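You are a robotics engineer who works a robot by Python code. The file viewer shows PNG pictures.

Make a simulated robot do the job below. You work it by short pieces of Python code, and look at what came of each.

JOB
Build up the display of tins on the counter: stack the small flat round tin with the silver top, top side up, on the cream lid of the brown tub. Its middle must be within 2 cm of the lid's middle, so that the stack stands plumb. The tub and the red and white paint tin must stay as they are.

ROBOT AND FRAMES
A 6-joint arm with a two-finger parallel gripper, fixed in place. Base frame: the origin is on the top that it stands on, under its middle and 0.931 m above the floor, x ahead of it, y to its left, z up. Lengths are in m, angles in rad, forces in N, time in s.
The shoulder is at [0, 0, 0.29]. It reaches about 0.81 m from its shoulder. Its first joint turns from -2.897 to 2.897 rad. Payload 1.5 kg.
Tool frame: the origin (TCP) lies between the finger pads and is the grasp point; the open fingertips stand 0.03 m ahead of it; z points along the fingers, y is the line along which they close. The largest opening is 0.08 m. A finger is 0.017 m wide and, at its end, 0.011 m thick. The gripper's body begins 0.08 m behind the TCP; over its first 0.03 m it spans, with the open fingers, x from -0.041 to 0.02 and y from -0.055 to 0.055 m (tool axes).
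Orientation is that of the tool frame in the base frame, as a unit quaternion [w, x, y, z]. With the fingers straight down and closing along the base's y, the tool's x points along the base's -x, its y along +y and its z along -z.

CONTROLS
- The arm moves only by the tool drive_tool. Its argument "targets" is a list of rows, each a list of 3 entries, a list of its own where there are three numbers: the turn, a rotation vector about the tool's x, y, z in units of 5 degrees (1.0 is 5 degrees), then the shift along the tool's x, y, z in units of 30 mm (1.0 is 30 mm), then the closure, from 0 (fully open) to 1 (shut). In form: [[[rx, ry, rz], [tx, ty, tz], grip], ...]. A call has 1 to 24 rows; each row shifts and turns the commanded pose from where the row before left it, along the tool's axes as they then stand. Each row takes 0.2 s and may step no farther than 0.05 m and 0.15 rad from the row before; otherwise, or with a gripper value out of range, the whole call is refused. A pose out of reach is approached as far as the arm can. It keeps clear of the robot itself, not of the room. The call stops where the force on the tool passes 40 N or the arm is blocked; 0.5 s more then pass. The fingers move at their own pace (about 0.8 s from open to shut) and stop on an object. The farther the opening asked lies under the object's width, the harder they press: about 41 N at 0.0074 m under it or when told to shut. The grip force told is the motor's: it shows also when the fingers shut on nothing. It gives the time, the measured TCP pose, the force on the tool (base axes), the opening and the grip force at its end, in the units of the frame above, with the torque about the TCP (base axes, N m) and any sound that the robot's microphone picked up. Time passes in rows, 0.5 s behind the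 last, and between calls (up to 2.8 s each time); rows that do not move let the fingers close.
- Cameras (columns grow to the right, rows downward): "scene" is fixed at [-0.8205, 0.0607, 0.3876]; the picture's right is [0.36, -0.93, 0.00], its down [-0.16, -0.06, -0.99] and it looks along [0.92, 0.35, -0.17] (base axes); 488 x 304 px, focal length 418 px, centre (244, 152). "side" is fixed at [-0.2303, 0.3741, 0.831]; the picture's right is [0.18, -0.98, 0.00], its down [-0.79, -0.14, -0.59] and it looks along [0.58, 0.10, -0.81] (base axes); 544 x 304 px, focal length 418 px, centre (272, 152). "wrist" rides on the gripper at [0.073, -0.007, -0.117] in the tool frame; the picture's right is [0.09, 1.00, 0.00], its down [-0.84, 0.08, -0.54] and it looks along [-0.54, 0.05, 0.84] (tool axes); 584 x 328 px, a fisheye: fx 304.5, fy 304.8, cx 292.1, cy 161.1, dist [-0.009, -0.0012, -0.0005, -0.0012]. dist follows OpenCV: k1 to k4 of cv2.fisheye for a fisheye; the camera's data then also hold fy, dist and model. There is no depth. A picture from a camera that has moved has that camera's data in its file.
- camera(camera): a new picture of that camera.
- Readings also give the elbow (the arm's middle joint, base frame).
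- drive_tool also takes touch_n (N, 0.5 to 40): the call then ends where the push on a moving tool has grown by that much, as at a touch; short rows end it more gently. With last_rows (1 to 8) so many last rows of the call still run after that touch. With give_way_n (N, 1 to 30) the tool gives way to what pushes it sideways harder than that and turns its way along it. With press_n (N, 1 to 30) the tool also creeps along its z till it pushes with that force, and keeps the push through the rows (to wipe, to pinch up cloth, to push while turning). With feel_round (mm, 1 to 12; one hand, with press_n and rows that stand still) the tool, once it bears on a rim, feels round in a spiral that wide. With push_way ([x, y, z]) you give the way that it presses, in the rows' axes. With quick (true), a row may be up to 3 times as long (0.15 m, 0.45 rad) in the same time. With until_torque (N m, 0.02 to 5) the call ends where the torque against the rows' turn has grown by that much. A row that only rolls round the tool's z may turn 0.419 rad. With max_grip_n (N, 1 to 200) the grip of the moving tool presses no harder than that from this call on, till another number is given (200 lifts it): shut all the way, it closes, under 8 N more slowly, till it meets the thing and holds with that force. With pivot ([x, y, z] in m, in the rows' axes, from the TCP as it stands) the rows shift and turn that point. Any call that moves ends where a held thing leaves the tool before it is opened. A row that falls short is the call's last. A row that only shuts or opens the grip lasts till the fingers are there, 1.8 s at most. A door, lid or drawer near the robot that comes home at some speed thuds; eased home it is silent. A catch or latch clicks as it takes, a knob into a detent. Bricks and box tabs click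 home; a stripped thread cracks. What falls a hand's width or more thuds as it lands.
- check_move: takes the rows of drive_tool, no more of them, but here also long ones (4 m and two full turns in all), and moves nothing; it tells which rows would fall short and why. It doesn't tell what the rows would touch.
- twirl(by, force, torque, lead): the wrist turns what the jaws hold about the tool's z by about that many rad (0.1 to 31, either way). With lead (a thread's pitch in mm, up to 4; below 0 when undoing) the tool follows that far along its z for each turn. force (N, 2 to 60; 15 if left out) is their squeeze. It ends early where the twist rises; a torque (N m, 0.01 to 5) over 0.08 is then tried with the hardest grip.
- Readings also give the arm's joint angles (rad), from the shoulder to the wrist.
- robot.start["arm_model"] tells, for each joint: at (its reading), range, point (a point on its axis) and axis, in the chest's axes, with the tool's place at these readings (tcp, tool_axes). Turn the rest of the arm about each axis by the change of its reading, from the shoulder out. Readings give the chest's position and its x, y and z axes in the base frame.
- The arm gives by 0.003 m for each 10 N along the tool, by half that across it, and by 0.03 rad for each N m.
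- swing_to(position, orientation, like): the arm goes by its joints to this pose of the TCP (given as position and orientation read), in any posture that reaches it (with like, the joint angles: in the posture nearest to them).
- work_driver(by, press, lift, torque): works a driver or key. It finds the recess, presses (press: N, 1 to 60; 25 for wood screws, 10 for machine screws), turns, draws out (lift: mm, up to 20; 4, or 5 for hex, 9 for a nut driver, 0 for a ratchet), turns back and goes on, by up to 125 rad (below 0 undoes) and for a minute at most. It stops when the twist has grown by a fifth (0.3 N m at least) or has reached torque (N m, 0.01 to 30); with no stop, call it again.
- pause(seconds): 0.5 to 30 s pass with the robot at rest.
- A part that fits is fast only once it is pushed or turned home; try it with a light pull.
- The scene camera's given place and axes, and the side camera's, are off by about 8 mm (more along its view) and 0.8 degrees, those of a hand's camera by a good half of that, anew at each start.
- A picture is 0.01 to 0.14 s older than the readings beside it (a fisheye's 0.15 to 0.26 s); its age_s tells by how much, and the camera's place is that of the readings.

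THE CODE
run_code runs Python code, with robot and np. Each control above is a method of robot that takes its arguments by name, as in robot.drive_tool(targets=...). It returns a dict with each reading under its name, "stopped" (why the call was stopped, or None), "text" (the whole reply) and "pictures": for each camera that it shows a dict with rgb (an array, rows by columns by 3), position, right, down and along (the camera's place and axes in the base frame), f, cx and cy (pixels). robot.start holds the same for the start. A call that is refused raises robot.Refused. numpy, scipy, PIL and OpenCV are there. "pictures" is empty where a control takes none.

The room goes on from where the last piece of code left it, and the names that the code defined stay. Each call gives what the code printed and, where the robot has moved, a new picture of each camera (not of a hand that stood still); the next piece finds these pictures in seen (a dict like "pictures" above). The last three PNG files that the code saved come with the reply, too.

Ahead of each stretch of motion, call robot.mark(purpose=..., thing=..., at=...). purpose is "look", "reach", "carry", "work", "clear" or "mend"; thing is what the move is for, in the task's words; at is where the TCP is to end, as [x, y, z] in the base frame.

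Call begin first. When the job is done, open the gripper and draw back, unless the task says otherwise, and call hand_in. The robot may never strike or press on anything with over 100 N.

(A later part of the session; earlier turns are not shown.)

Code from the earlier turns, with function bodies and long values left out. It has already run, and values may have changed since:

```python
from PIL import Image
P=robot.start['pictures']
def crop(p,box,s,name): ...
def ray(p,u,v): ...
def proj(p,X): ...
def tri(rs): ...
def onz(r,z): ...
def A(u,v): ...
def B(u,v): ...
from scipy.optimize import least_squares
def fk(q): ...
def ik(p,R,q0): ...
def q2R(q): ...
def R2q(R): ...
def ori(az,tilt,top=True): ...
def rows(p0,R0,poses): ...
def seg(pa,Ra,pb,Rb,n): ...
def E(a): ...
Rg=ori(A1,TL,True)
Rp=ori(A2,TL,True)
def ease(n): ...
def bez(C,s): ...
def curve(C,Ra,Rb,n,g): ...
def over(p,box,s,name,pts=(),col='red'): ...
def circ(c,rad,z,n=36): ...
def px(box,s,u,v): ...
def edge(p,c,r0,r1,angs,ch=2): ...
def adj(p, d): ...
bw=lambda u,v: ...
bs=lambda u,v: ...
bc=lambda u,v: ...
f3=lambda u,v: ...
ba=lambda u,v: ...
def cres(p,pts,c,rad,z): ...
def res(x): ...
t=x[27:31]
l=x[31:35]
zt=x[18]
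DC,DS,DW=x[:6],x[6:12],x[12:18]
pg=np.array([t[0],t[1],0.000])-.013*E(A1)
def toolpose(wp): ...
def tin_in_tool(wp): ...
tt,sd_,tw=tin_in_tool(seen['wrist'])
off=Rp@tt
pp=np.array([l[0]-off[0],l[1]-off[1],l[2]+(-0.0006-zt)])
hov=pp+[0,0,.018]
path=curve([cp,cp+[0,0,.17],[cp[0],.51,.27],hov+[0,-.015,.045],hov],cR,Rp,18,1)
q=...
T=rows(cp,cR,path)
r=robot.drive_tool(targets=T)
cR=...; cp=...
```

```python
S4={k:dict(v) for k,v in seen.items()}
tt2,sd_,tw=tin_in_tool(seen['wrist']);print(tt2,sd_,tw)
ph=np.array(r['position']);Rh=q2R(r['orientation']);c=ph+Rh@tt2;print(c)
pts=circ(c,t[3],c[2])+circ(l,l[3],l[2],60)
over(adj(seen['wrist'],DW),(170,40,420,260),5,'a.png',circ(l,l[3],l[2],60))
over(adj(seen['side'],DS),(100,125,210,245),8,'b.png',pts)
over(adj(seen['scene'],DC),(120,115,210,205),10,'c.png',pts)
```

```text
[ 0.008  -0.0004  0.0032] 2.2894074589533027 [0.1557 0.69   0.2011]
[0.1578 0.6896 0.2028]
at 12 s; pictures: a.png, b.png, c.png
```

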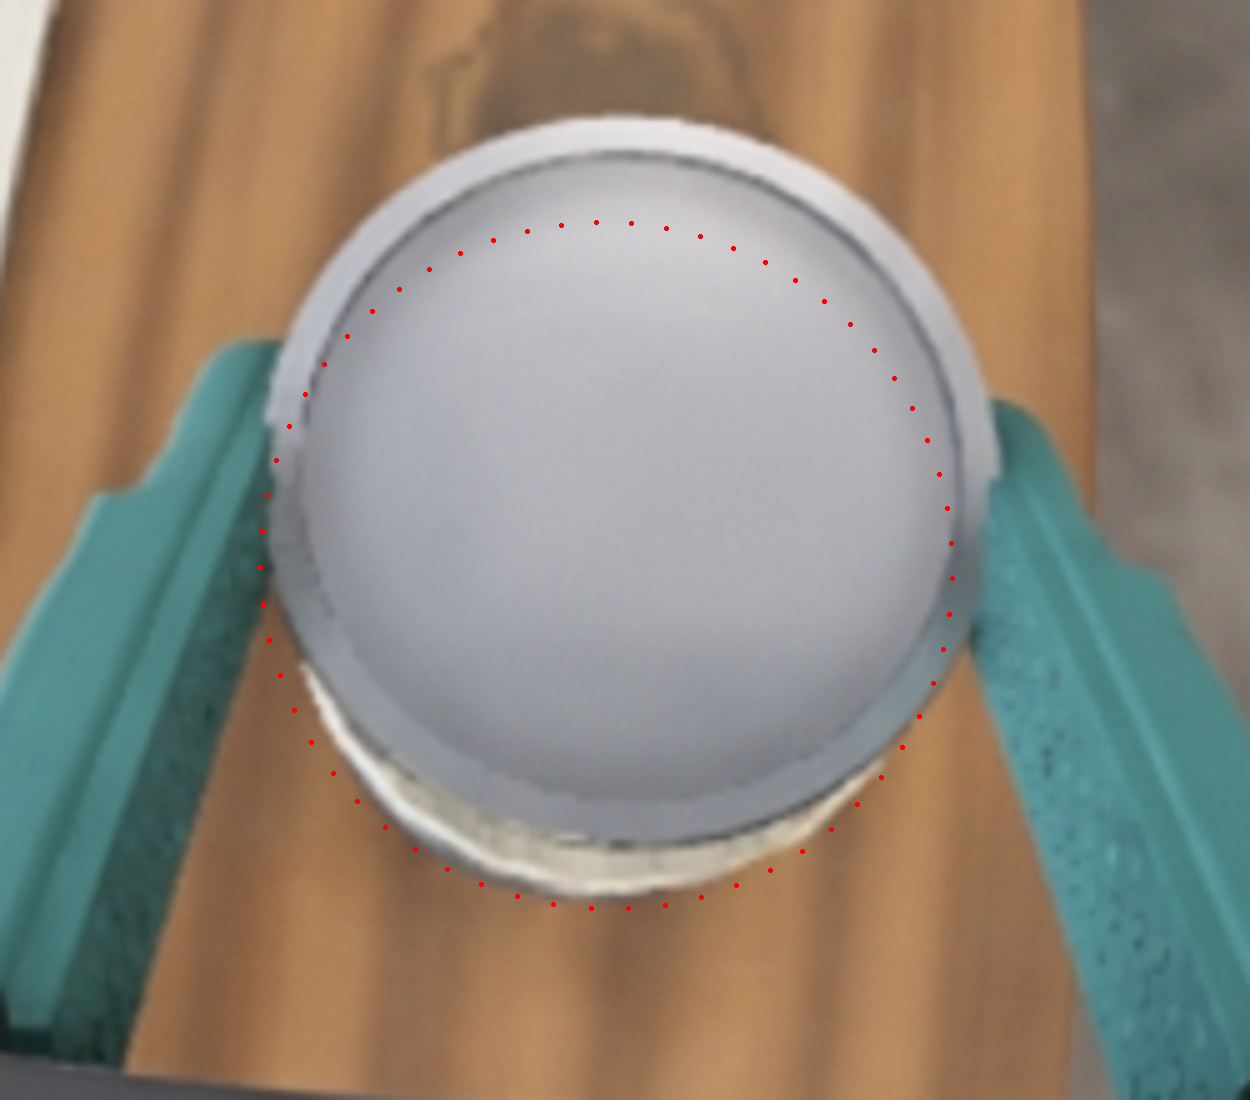

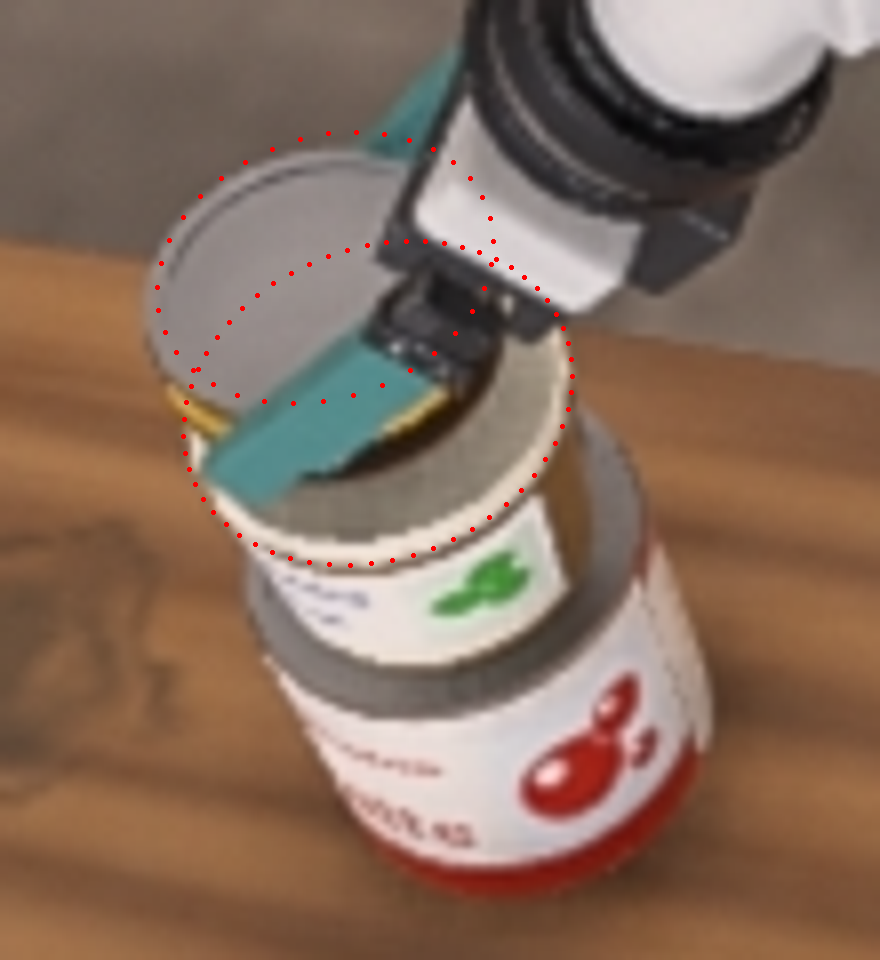

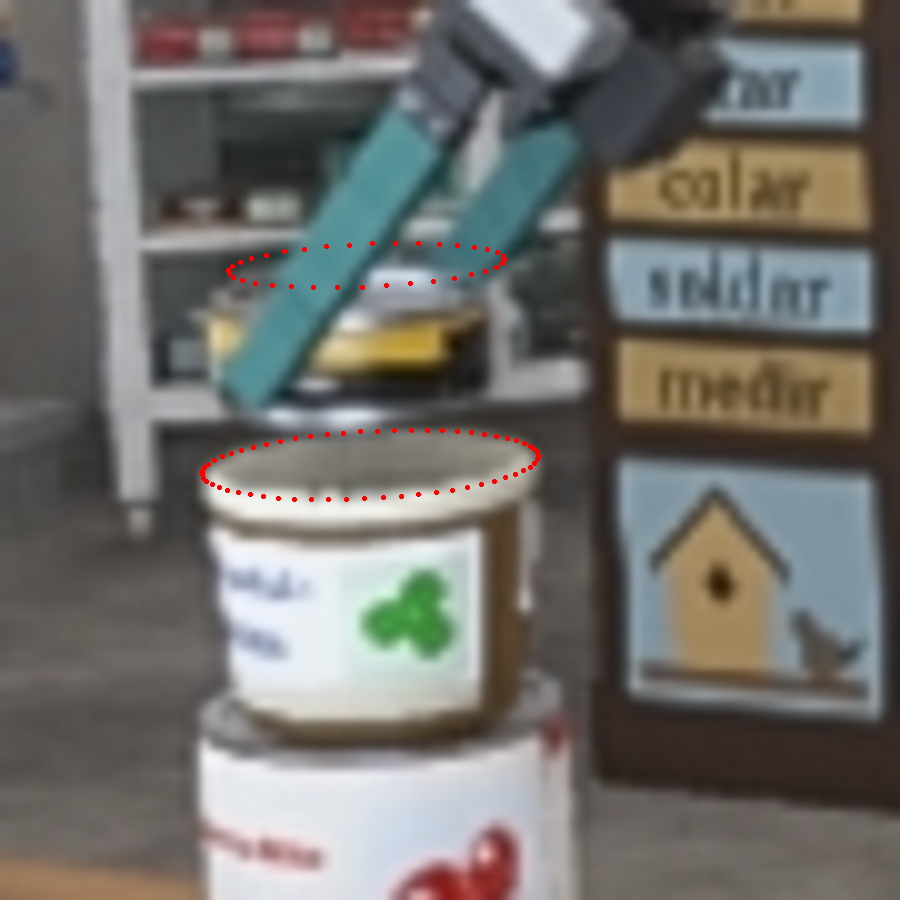

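```python
a=np.array([hov[0]+.0003,hov[1]-.002,0.184])
path=[(p,R,1) for p,R in seg(cp,cR,a,Rp,3)]+[(a-[0,0,.0012*i],Rp,1) for i in range(1,12)]
robot.mark(purpose='carry',thing='small flat round tin with the silver top',at=[float(a[0]),float(a[1]),0.179])
r=robot.drive_tool(targets=rows(cp,cR,path),touch_n=2.5);print(r['text'])
```

```text
t: 13.8
position: [0.1572, 0.679, 0.1811]
orientation: [-0.24, 0.665, 0.664, 0.242]
contact_force: [-0.3, 0.8, -0.2]
ft_torque: [0.01, -0.07, 0.02]
opening: 0.071
finger_force: 23.1
joint angles: [-1.285, 1.087, 0.0, 0.768, 0.115, 0.735, 2.484]
elbow: [0.0782, 0.2675, 0.4018]
joints allow a turn about the tool's z of: [0.524, -5.411]
chest position: [0.0019, 0.0001, 0.2903]
chest axes: [[1.0, 0.0, 0.0], [0.0, 1.0, 0.0], [0.0, 0.0, 1.0]]
stopped in row 9: the force on the tool changed by as much as was asked; the commanded pose now lies on the row's line, as far along as the tool got
at 14 s; pictures: scene, wrist, side
```

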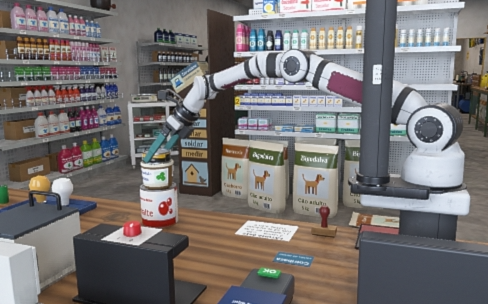

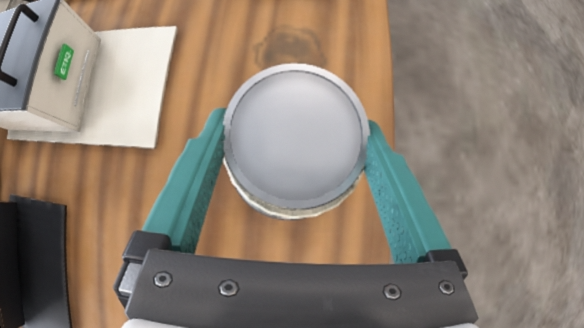

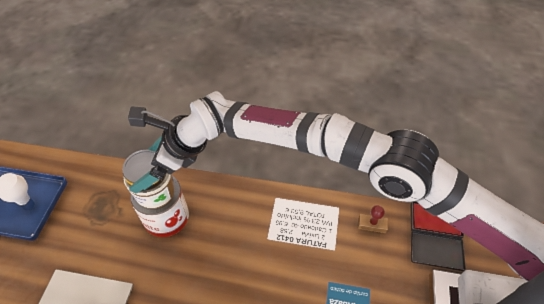

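```python
ph=np.array(r['position']);Rh=q2R(r['orientation']);c=ph+Rh@tt;print(c,l)
over(adj(seen['side'],DS),(100,125,210,245),8,'b.png')
over(adj(seen['scene'],DC),(120,115,210,205),10,'c.png',circ(l,l[3],l[2],24))
back=ph-.075*Rp[:,2]+[0,0,.03]
Tb=rows(ph,Rp,curve([ph,ph-.05*Rp[:,2],back],Rp,Rp,8,0));print(back,robot.check_move(targets=Tb)['text'])
```

```text
[0.1575 0.6903 0.1779] [0.1575 0.6915 0.1462 0.0463]
[0.1572 0.6308 0.2686] every row is in reach
at 14 s; pictures: scene, wrist, side, b.png, c.png
```

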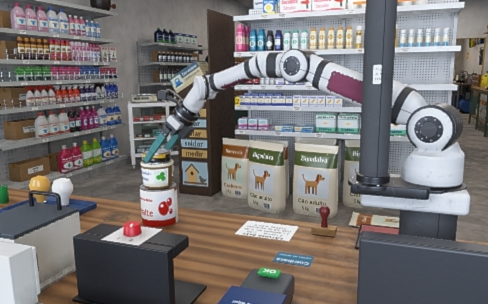

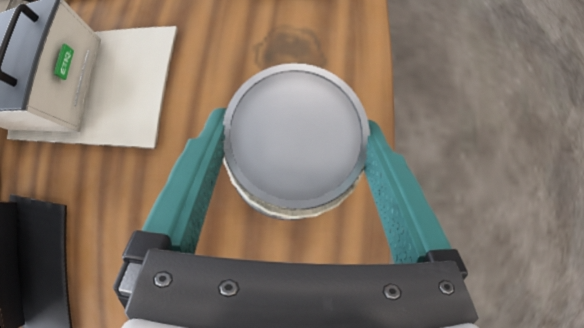

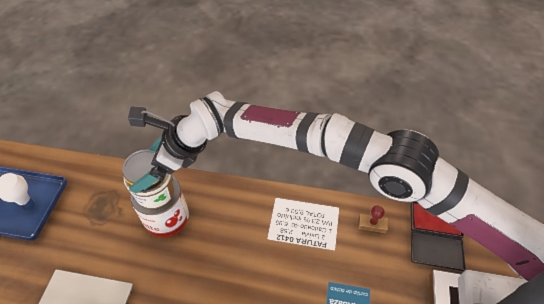

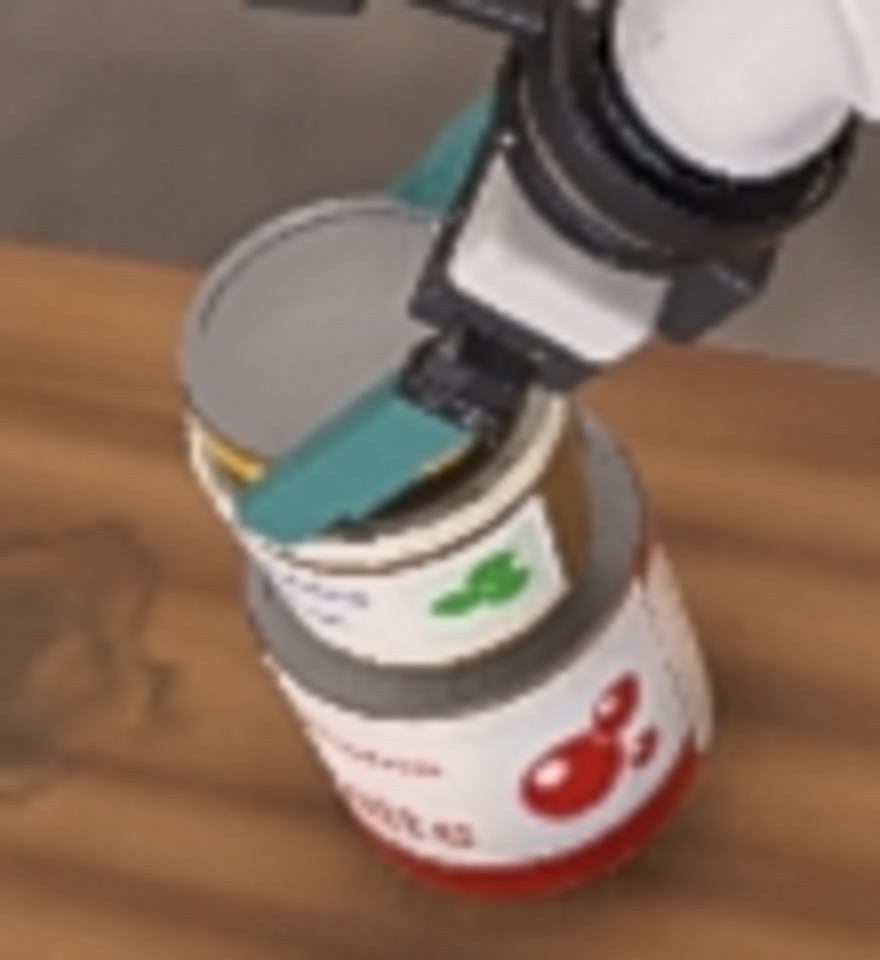

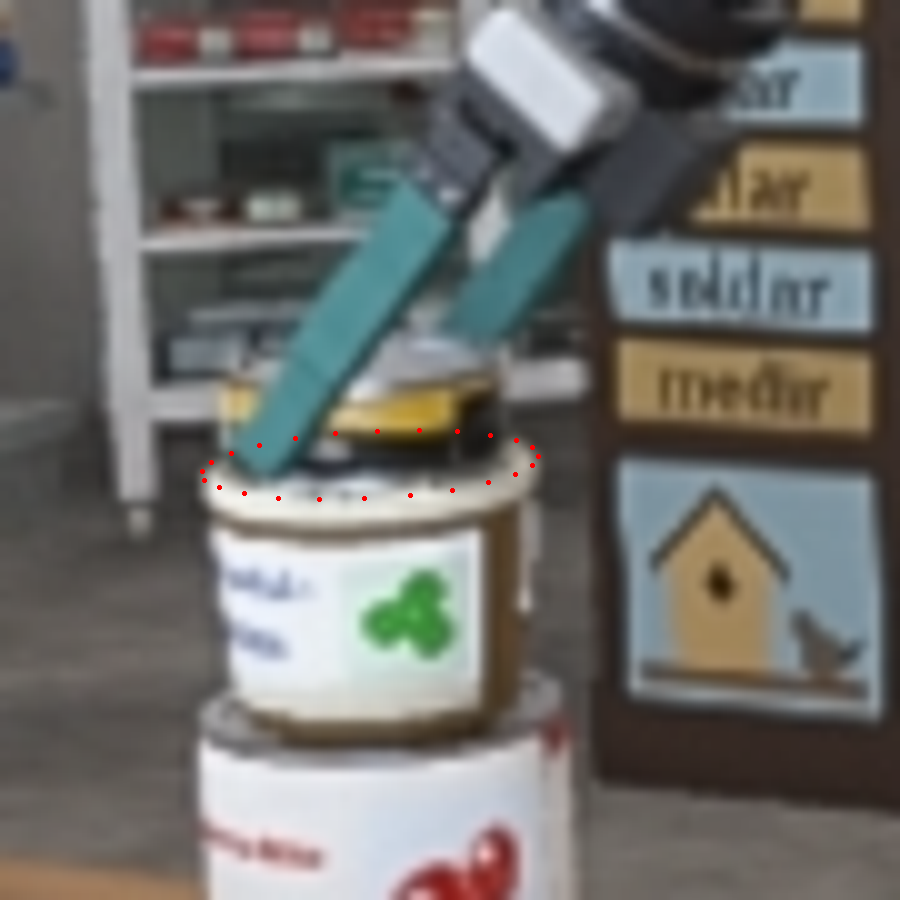

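```python
back=ph-.11*Rp[:,2]+[0,0,.03]
Tb=rows(ph,Rp,curve([ph,ph-.06*Rp[:,2],back],Rp,Rp,9,0));print(robot.check_move(targets=Tb)['text'])
robot.mark(purpose='clear',thing='small flat round tin with the silver top',at=list(map(float,back)))
r=robot.drive_tool(targets=[[[0,0,0],[0,0,0],0]]);print(r['text'])
if r['opening']>0.079:
    r=robot.drive_tool(targets=Tb);print(r['text'])
```

```text
every row is in reach
t: 14.3
position: [0.1573, 0.679, 0.181]
orientation: [-0.24, 0.665, 0.664, 0.242]
contact_force: [0.6, 0.0, -0.6]
mean force: [-0.14, 0.38, 0.42]
ft_torque: [0.01, 0.02, -0.03]
opening: 0.0802
finger_force: 0.1
joint angles: [-1.285, 1.087, 0.0, 0.768, 0.115, 0.735, 2.484]
elbow: [0.0782, 0.2675, 0.4018]
joints allow a turn about the tool's z of: [0.524, -5.411]
chest position: [0.0019, 0.0001, 0.2903]
chest axes: [[1.0, 0.0, 0.0], [0.0, 1.0, 0.0], [0.0, 0.0, 1.0]]
t: 16.4
position: [0.158, 0.6085, 0.2941]
orientation: [-0.241, 0.666, 0.663, 0.243]
contact_force: [0.4, -0.4, 0.4]
ft_torque: [-0.01, -0.01, 0.01]
opening: 0.0802
finger_force: 0.1
joint angles: [-1.244, 0.672, 0.0, 1.148, 0.124, 0.787, 2.426]
elbow: [0.0661, 0.1986, 0.5063]
joints allow a turn about the tool's z of: [0.524, -5.411]
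chest position: [0.0019, 0.0001, 0.2903]
chest axes: [[1.0, 0.0, 0.0], [0.0, 1.0, 0.0], [0.0, 0.0, 1.0]]
at 16 s; pictures: scene, wrist, side
```

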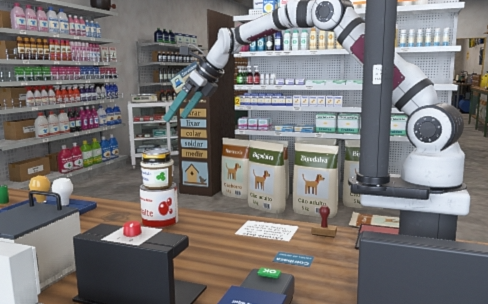

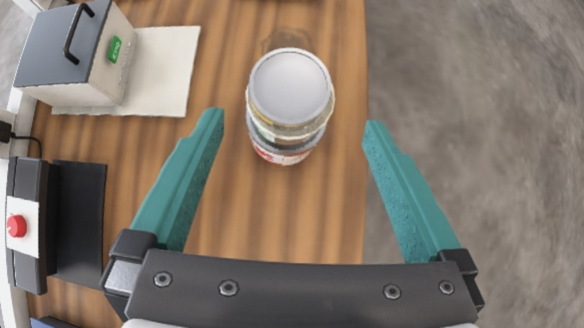

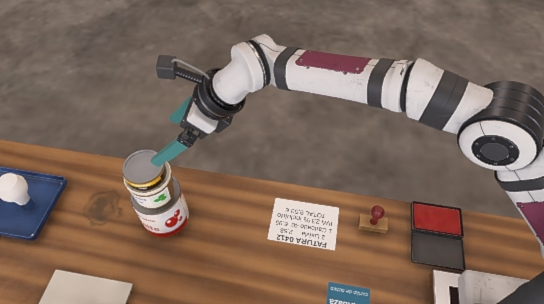

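```python
pts=circ(l,t[3],l[2]+.0295,30)+circ(l,l[3],l[2],30)
over(adj(seen['wrist'],DW),(230,30,350,180),7,'a.png',pts)
over(adj(seen['side'],DS),(110,135,205,245),7,'b1.png',pts);over(adj(P['side'],DS),(110,135,205,245),7,'b0.png',pts[30:])
over(adj(seen['scene'],DC),(125,135,195,235),8,'c1.png',pts);over(adj(P['scene'],DC),(125,135,195,235),8,'c0.png',pts[30:])
import os
for n in 'bc':
    im=np.hstack([np.array(Image.open(n+'0.png')),np.array(Image.open(n+'1.png'))]);os.remove(n+'0.png');os.remove(n+'1.png');Image.fromarray(im).save(n+'.png')
```

```text
at 16 s; pictures: a.png, b.png, c.png
```

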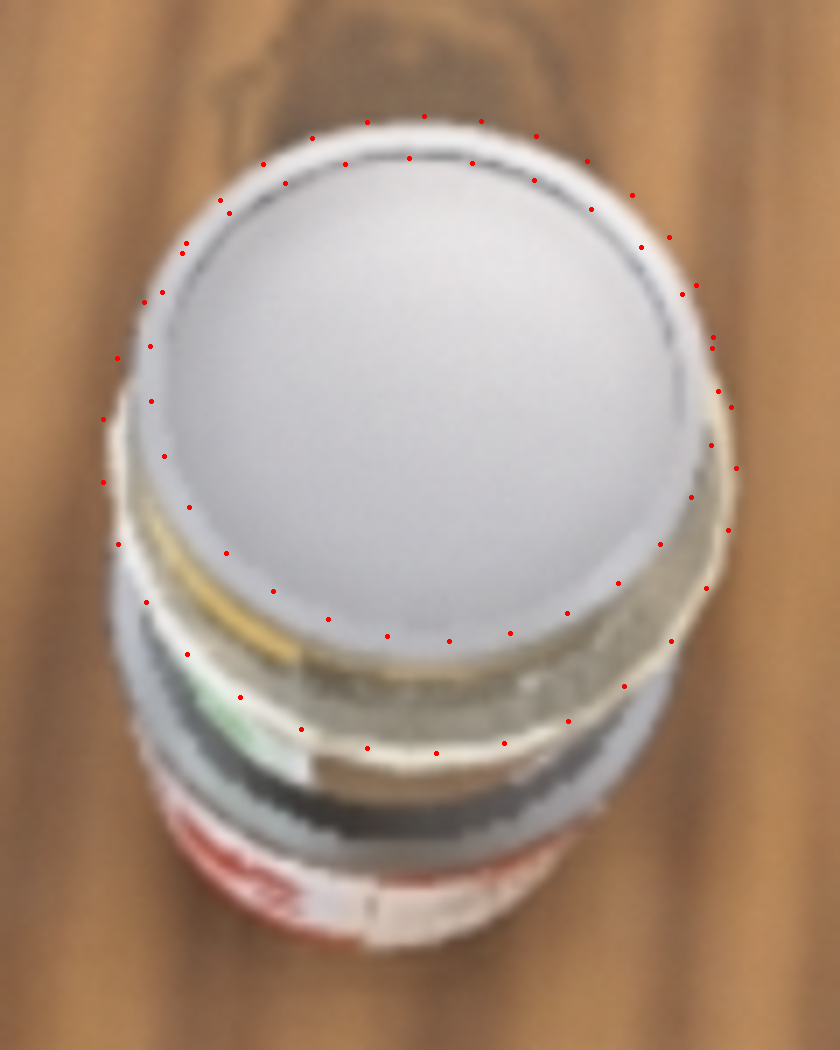

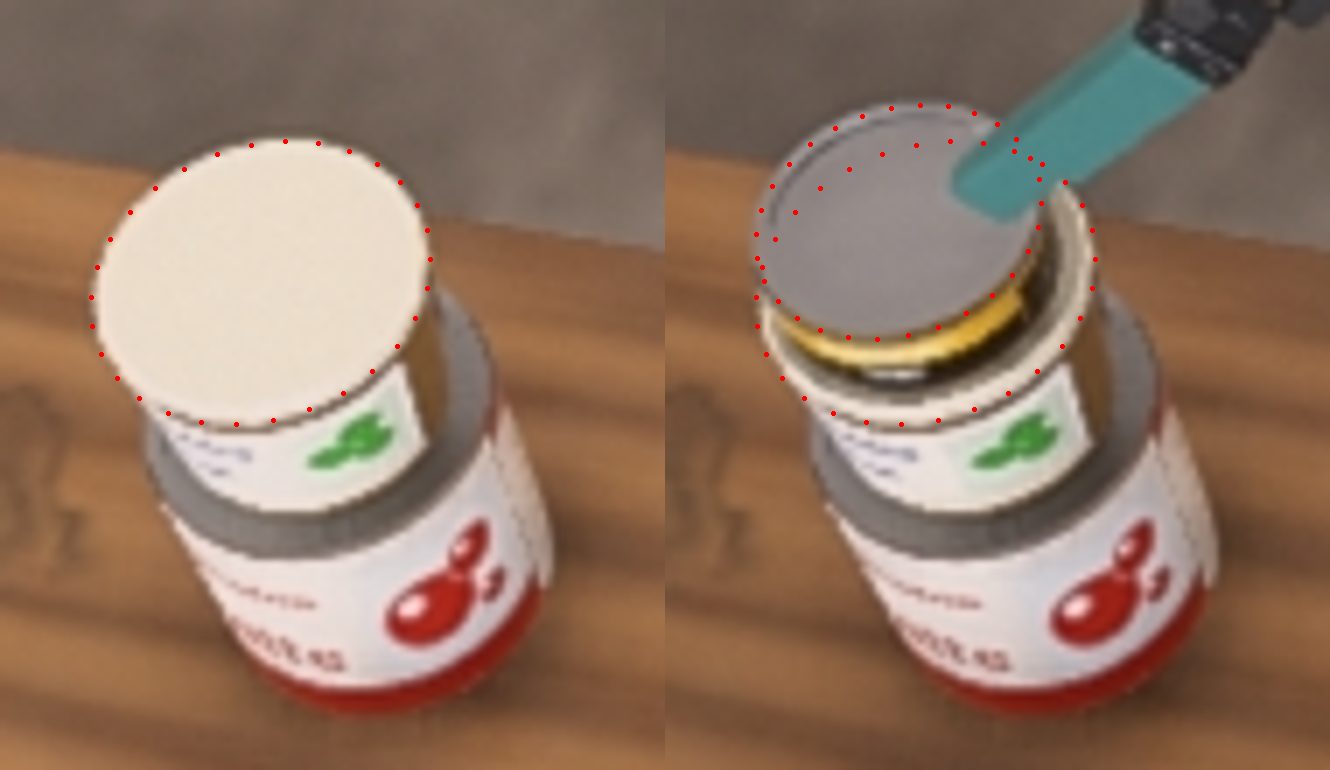

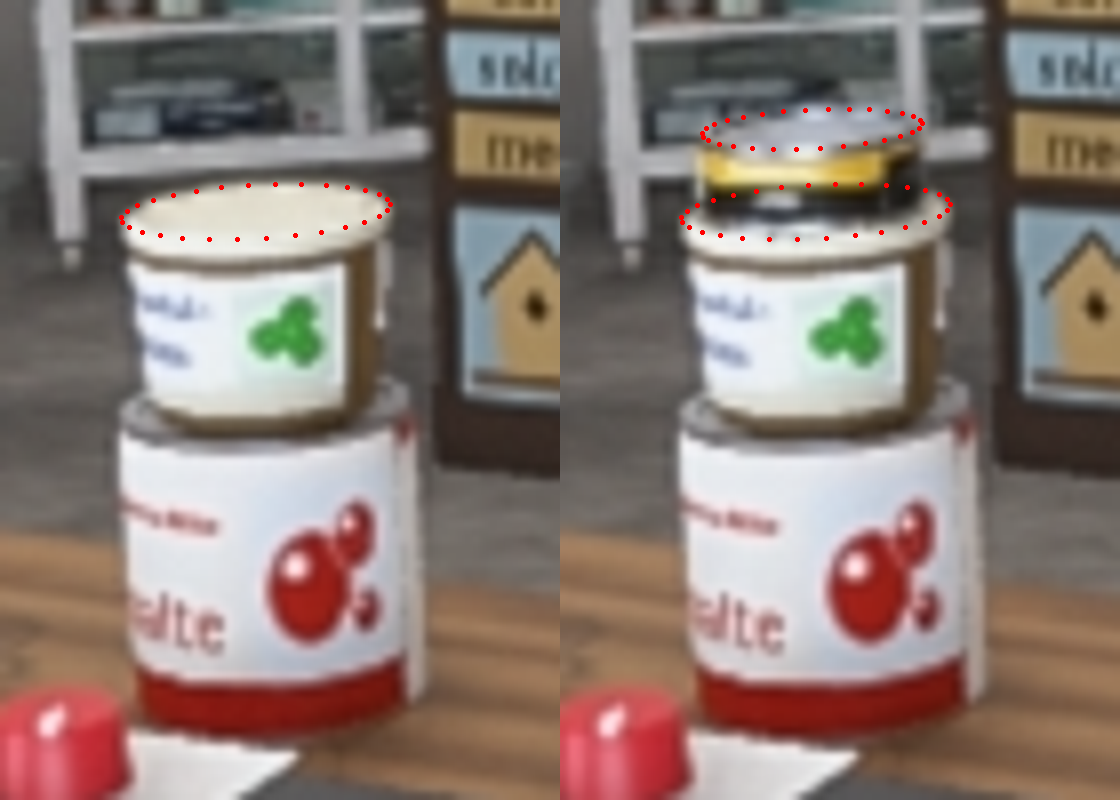

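Request:
hand_in()

```text
Handed in.
```

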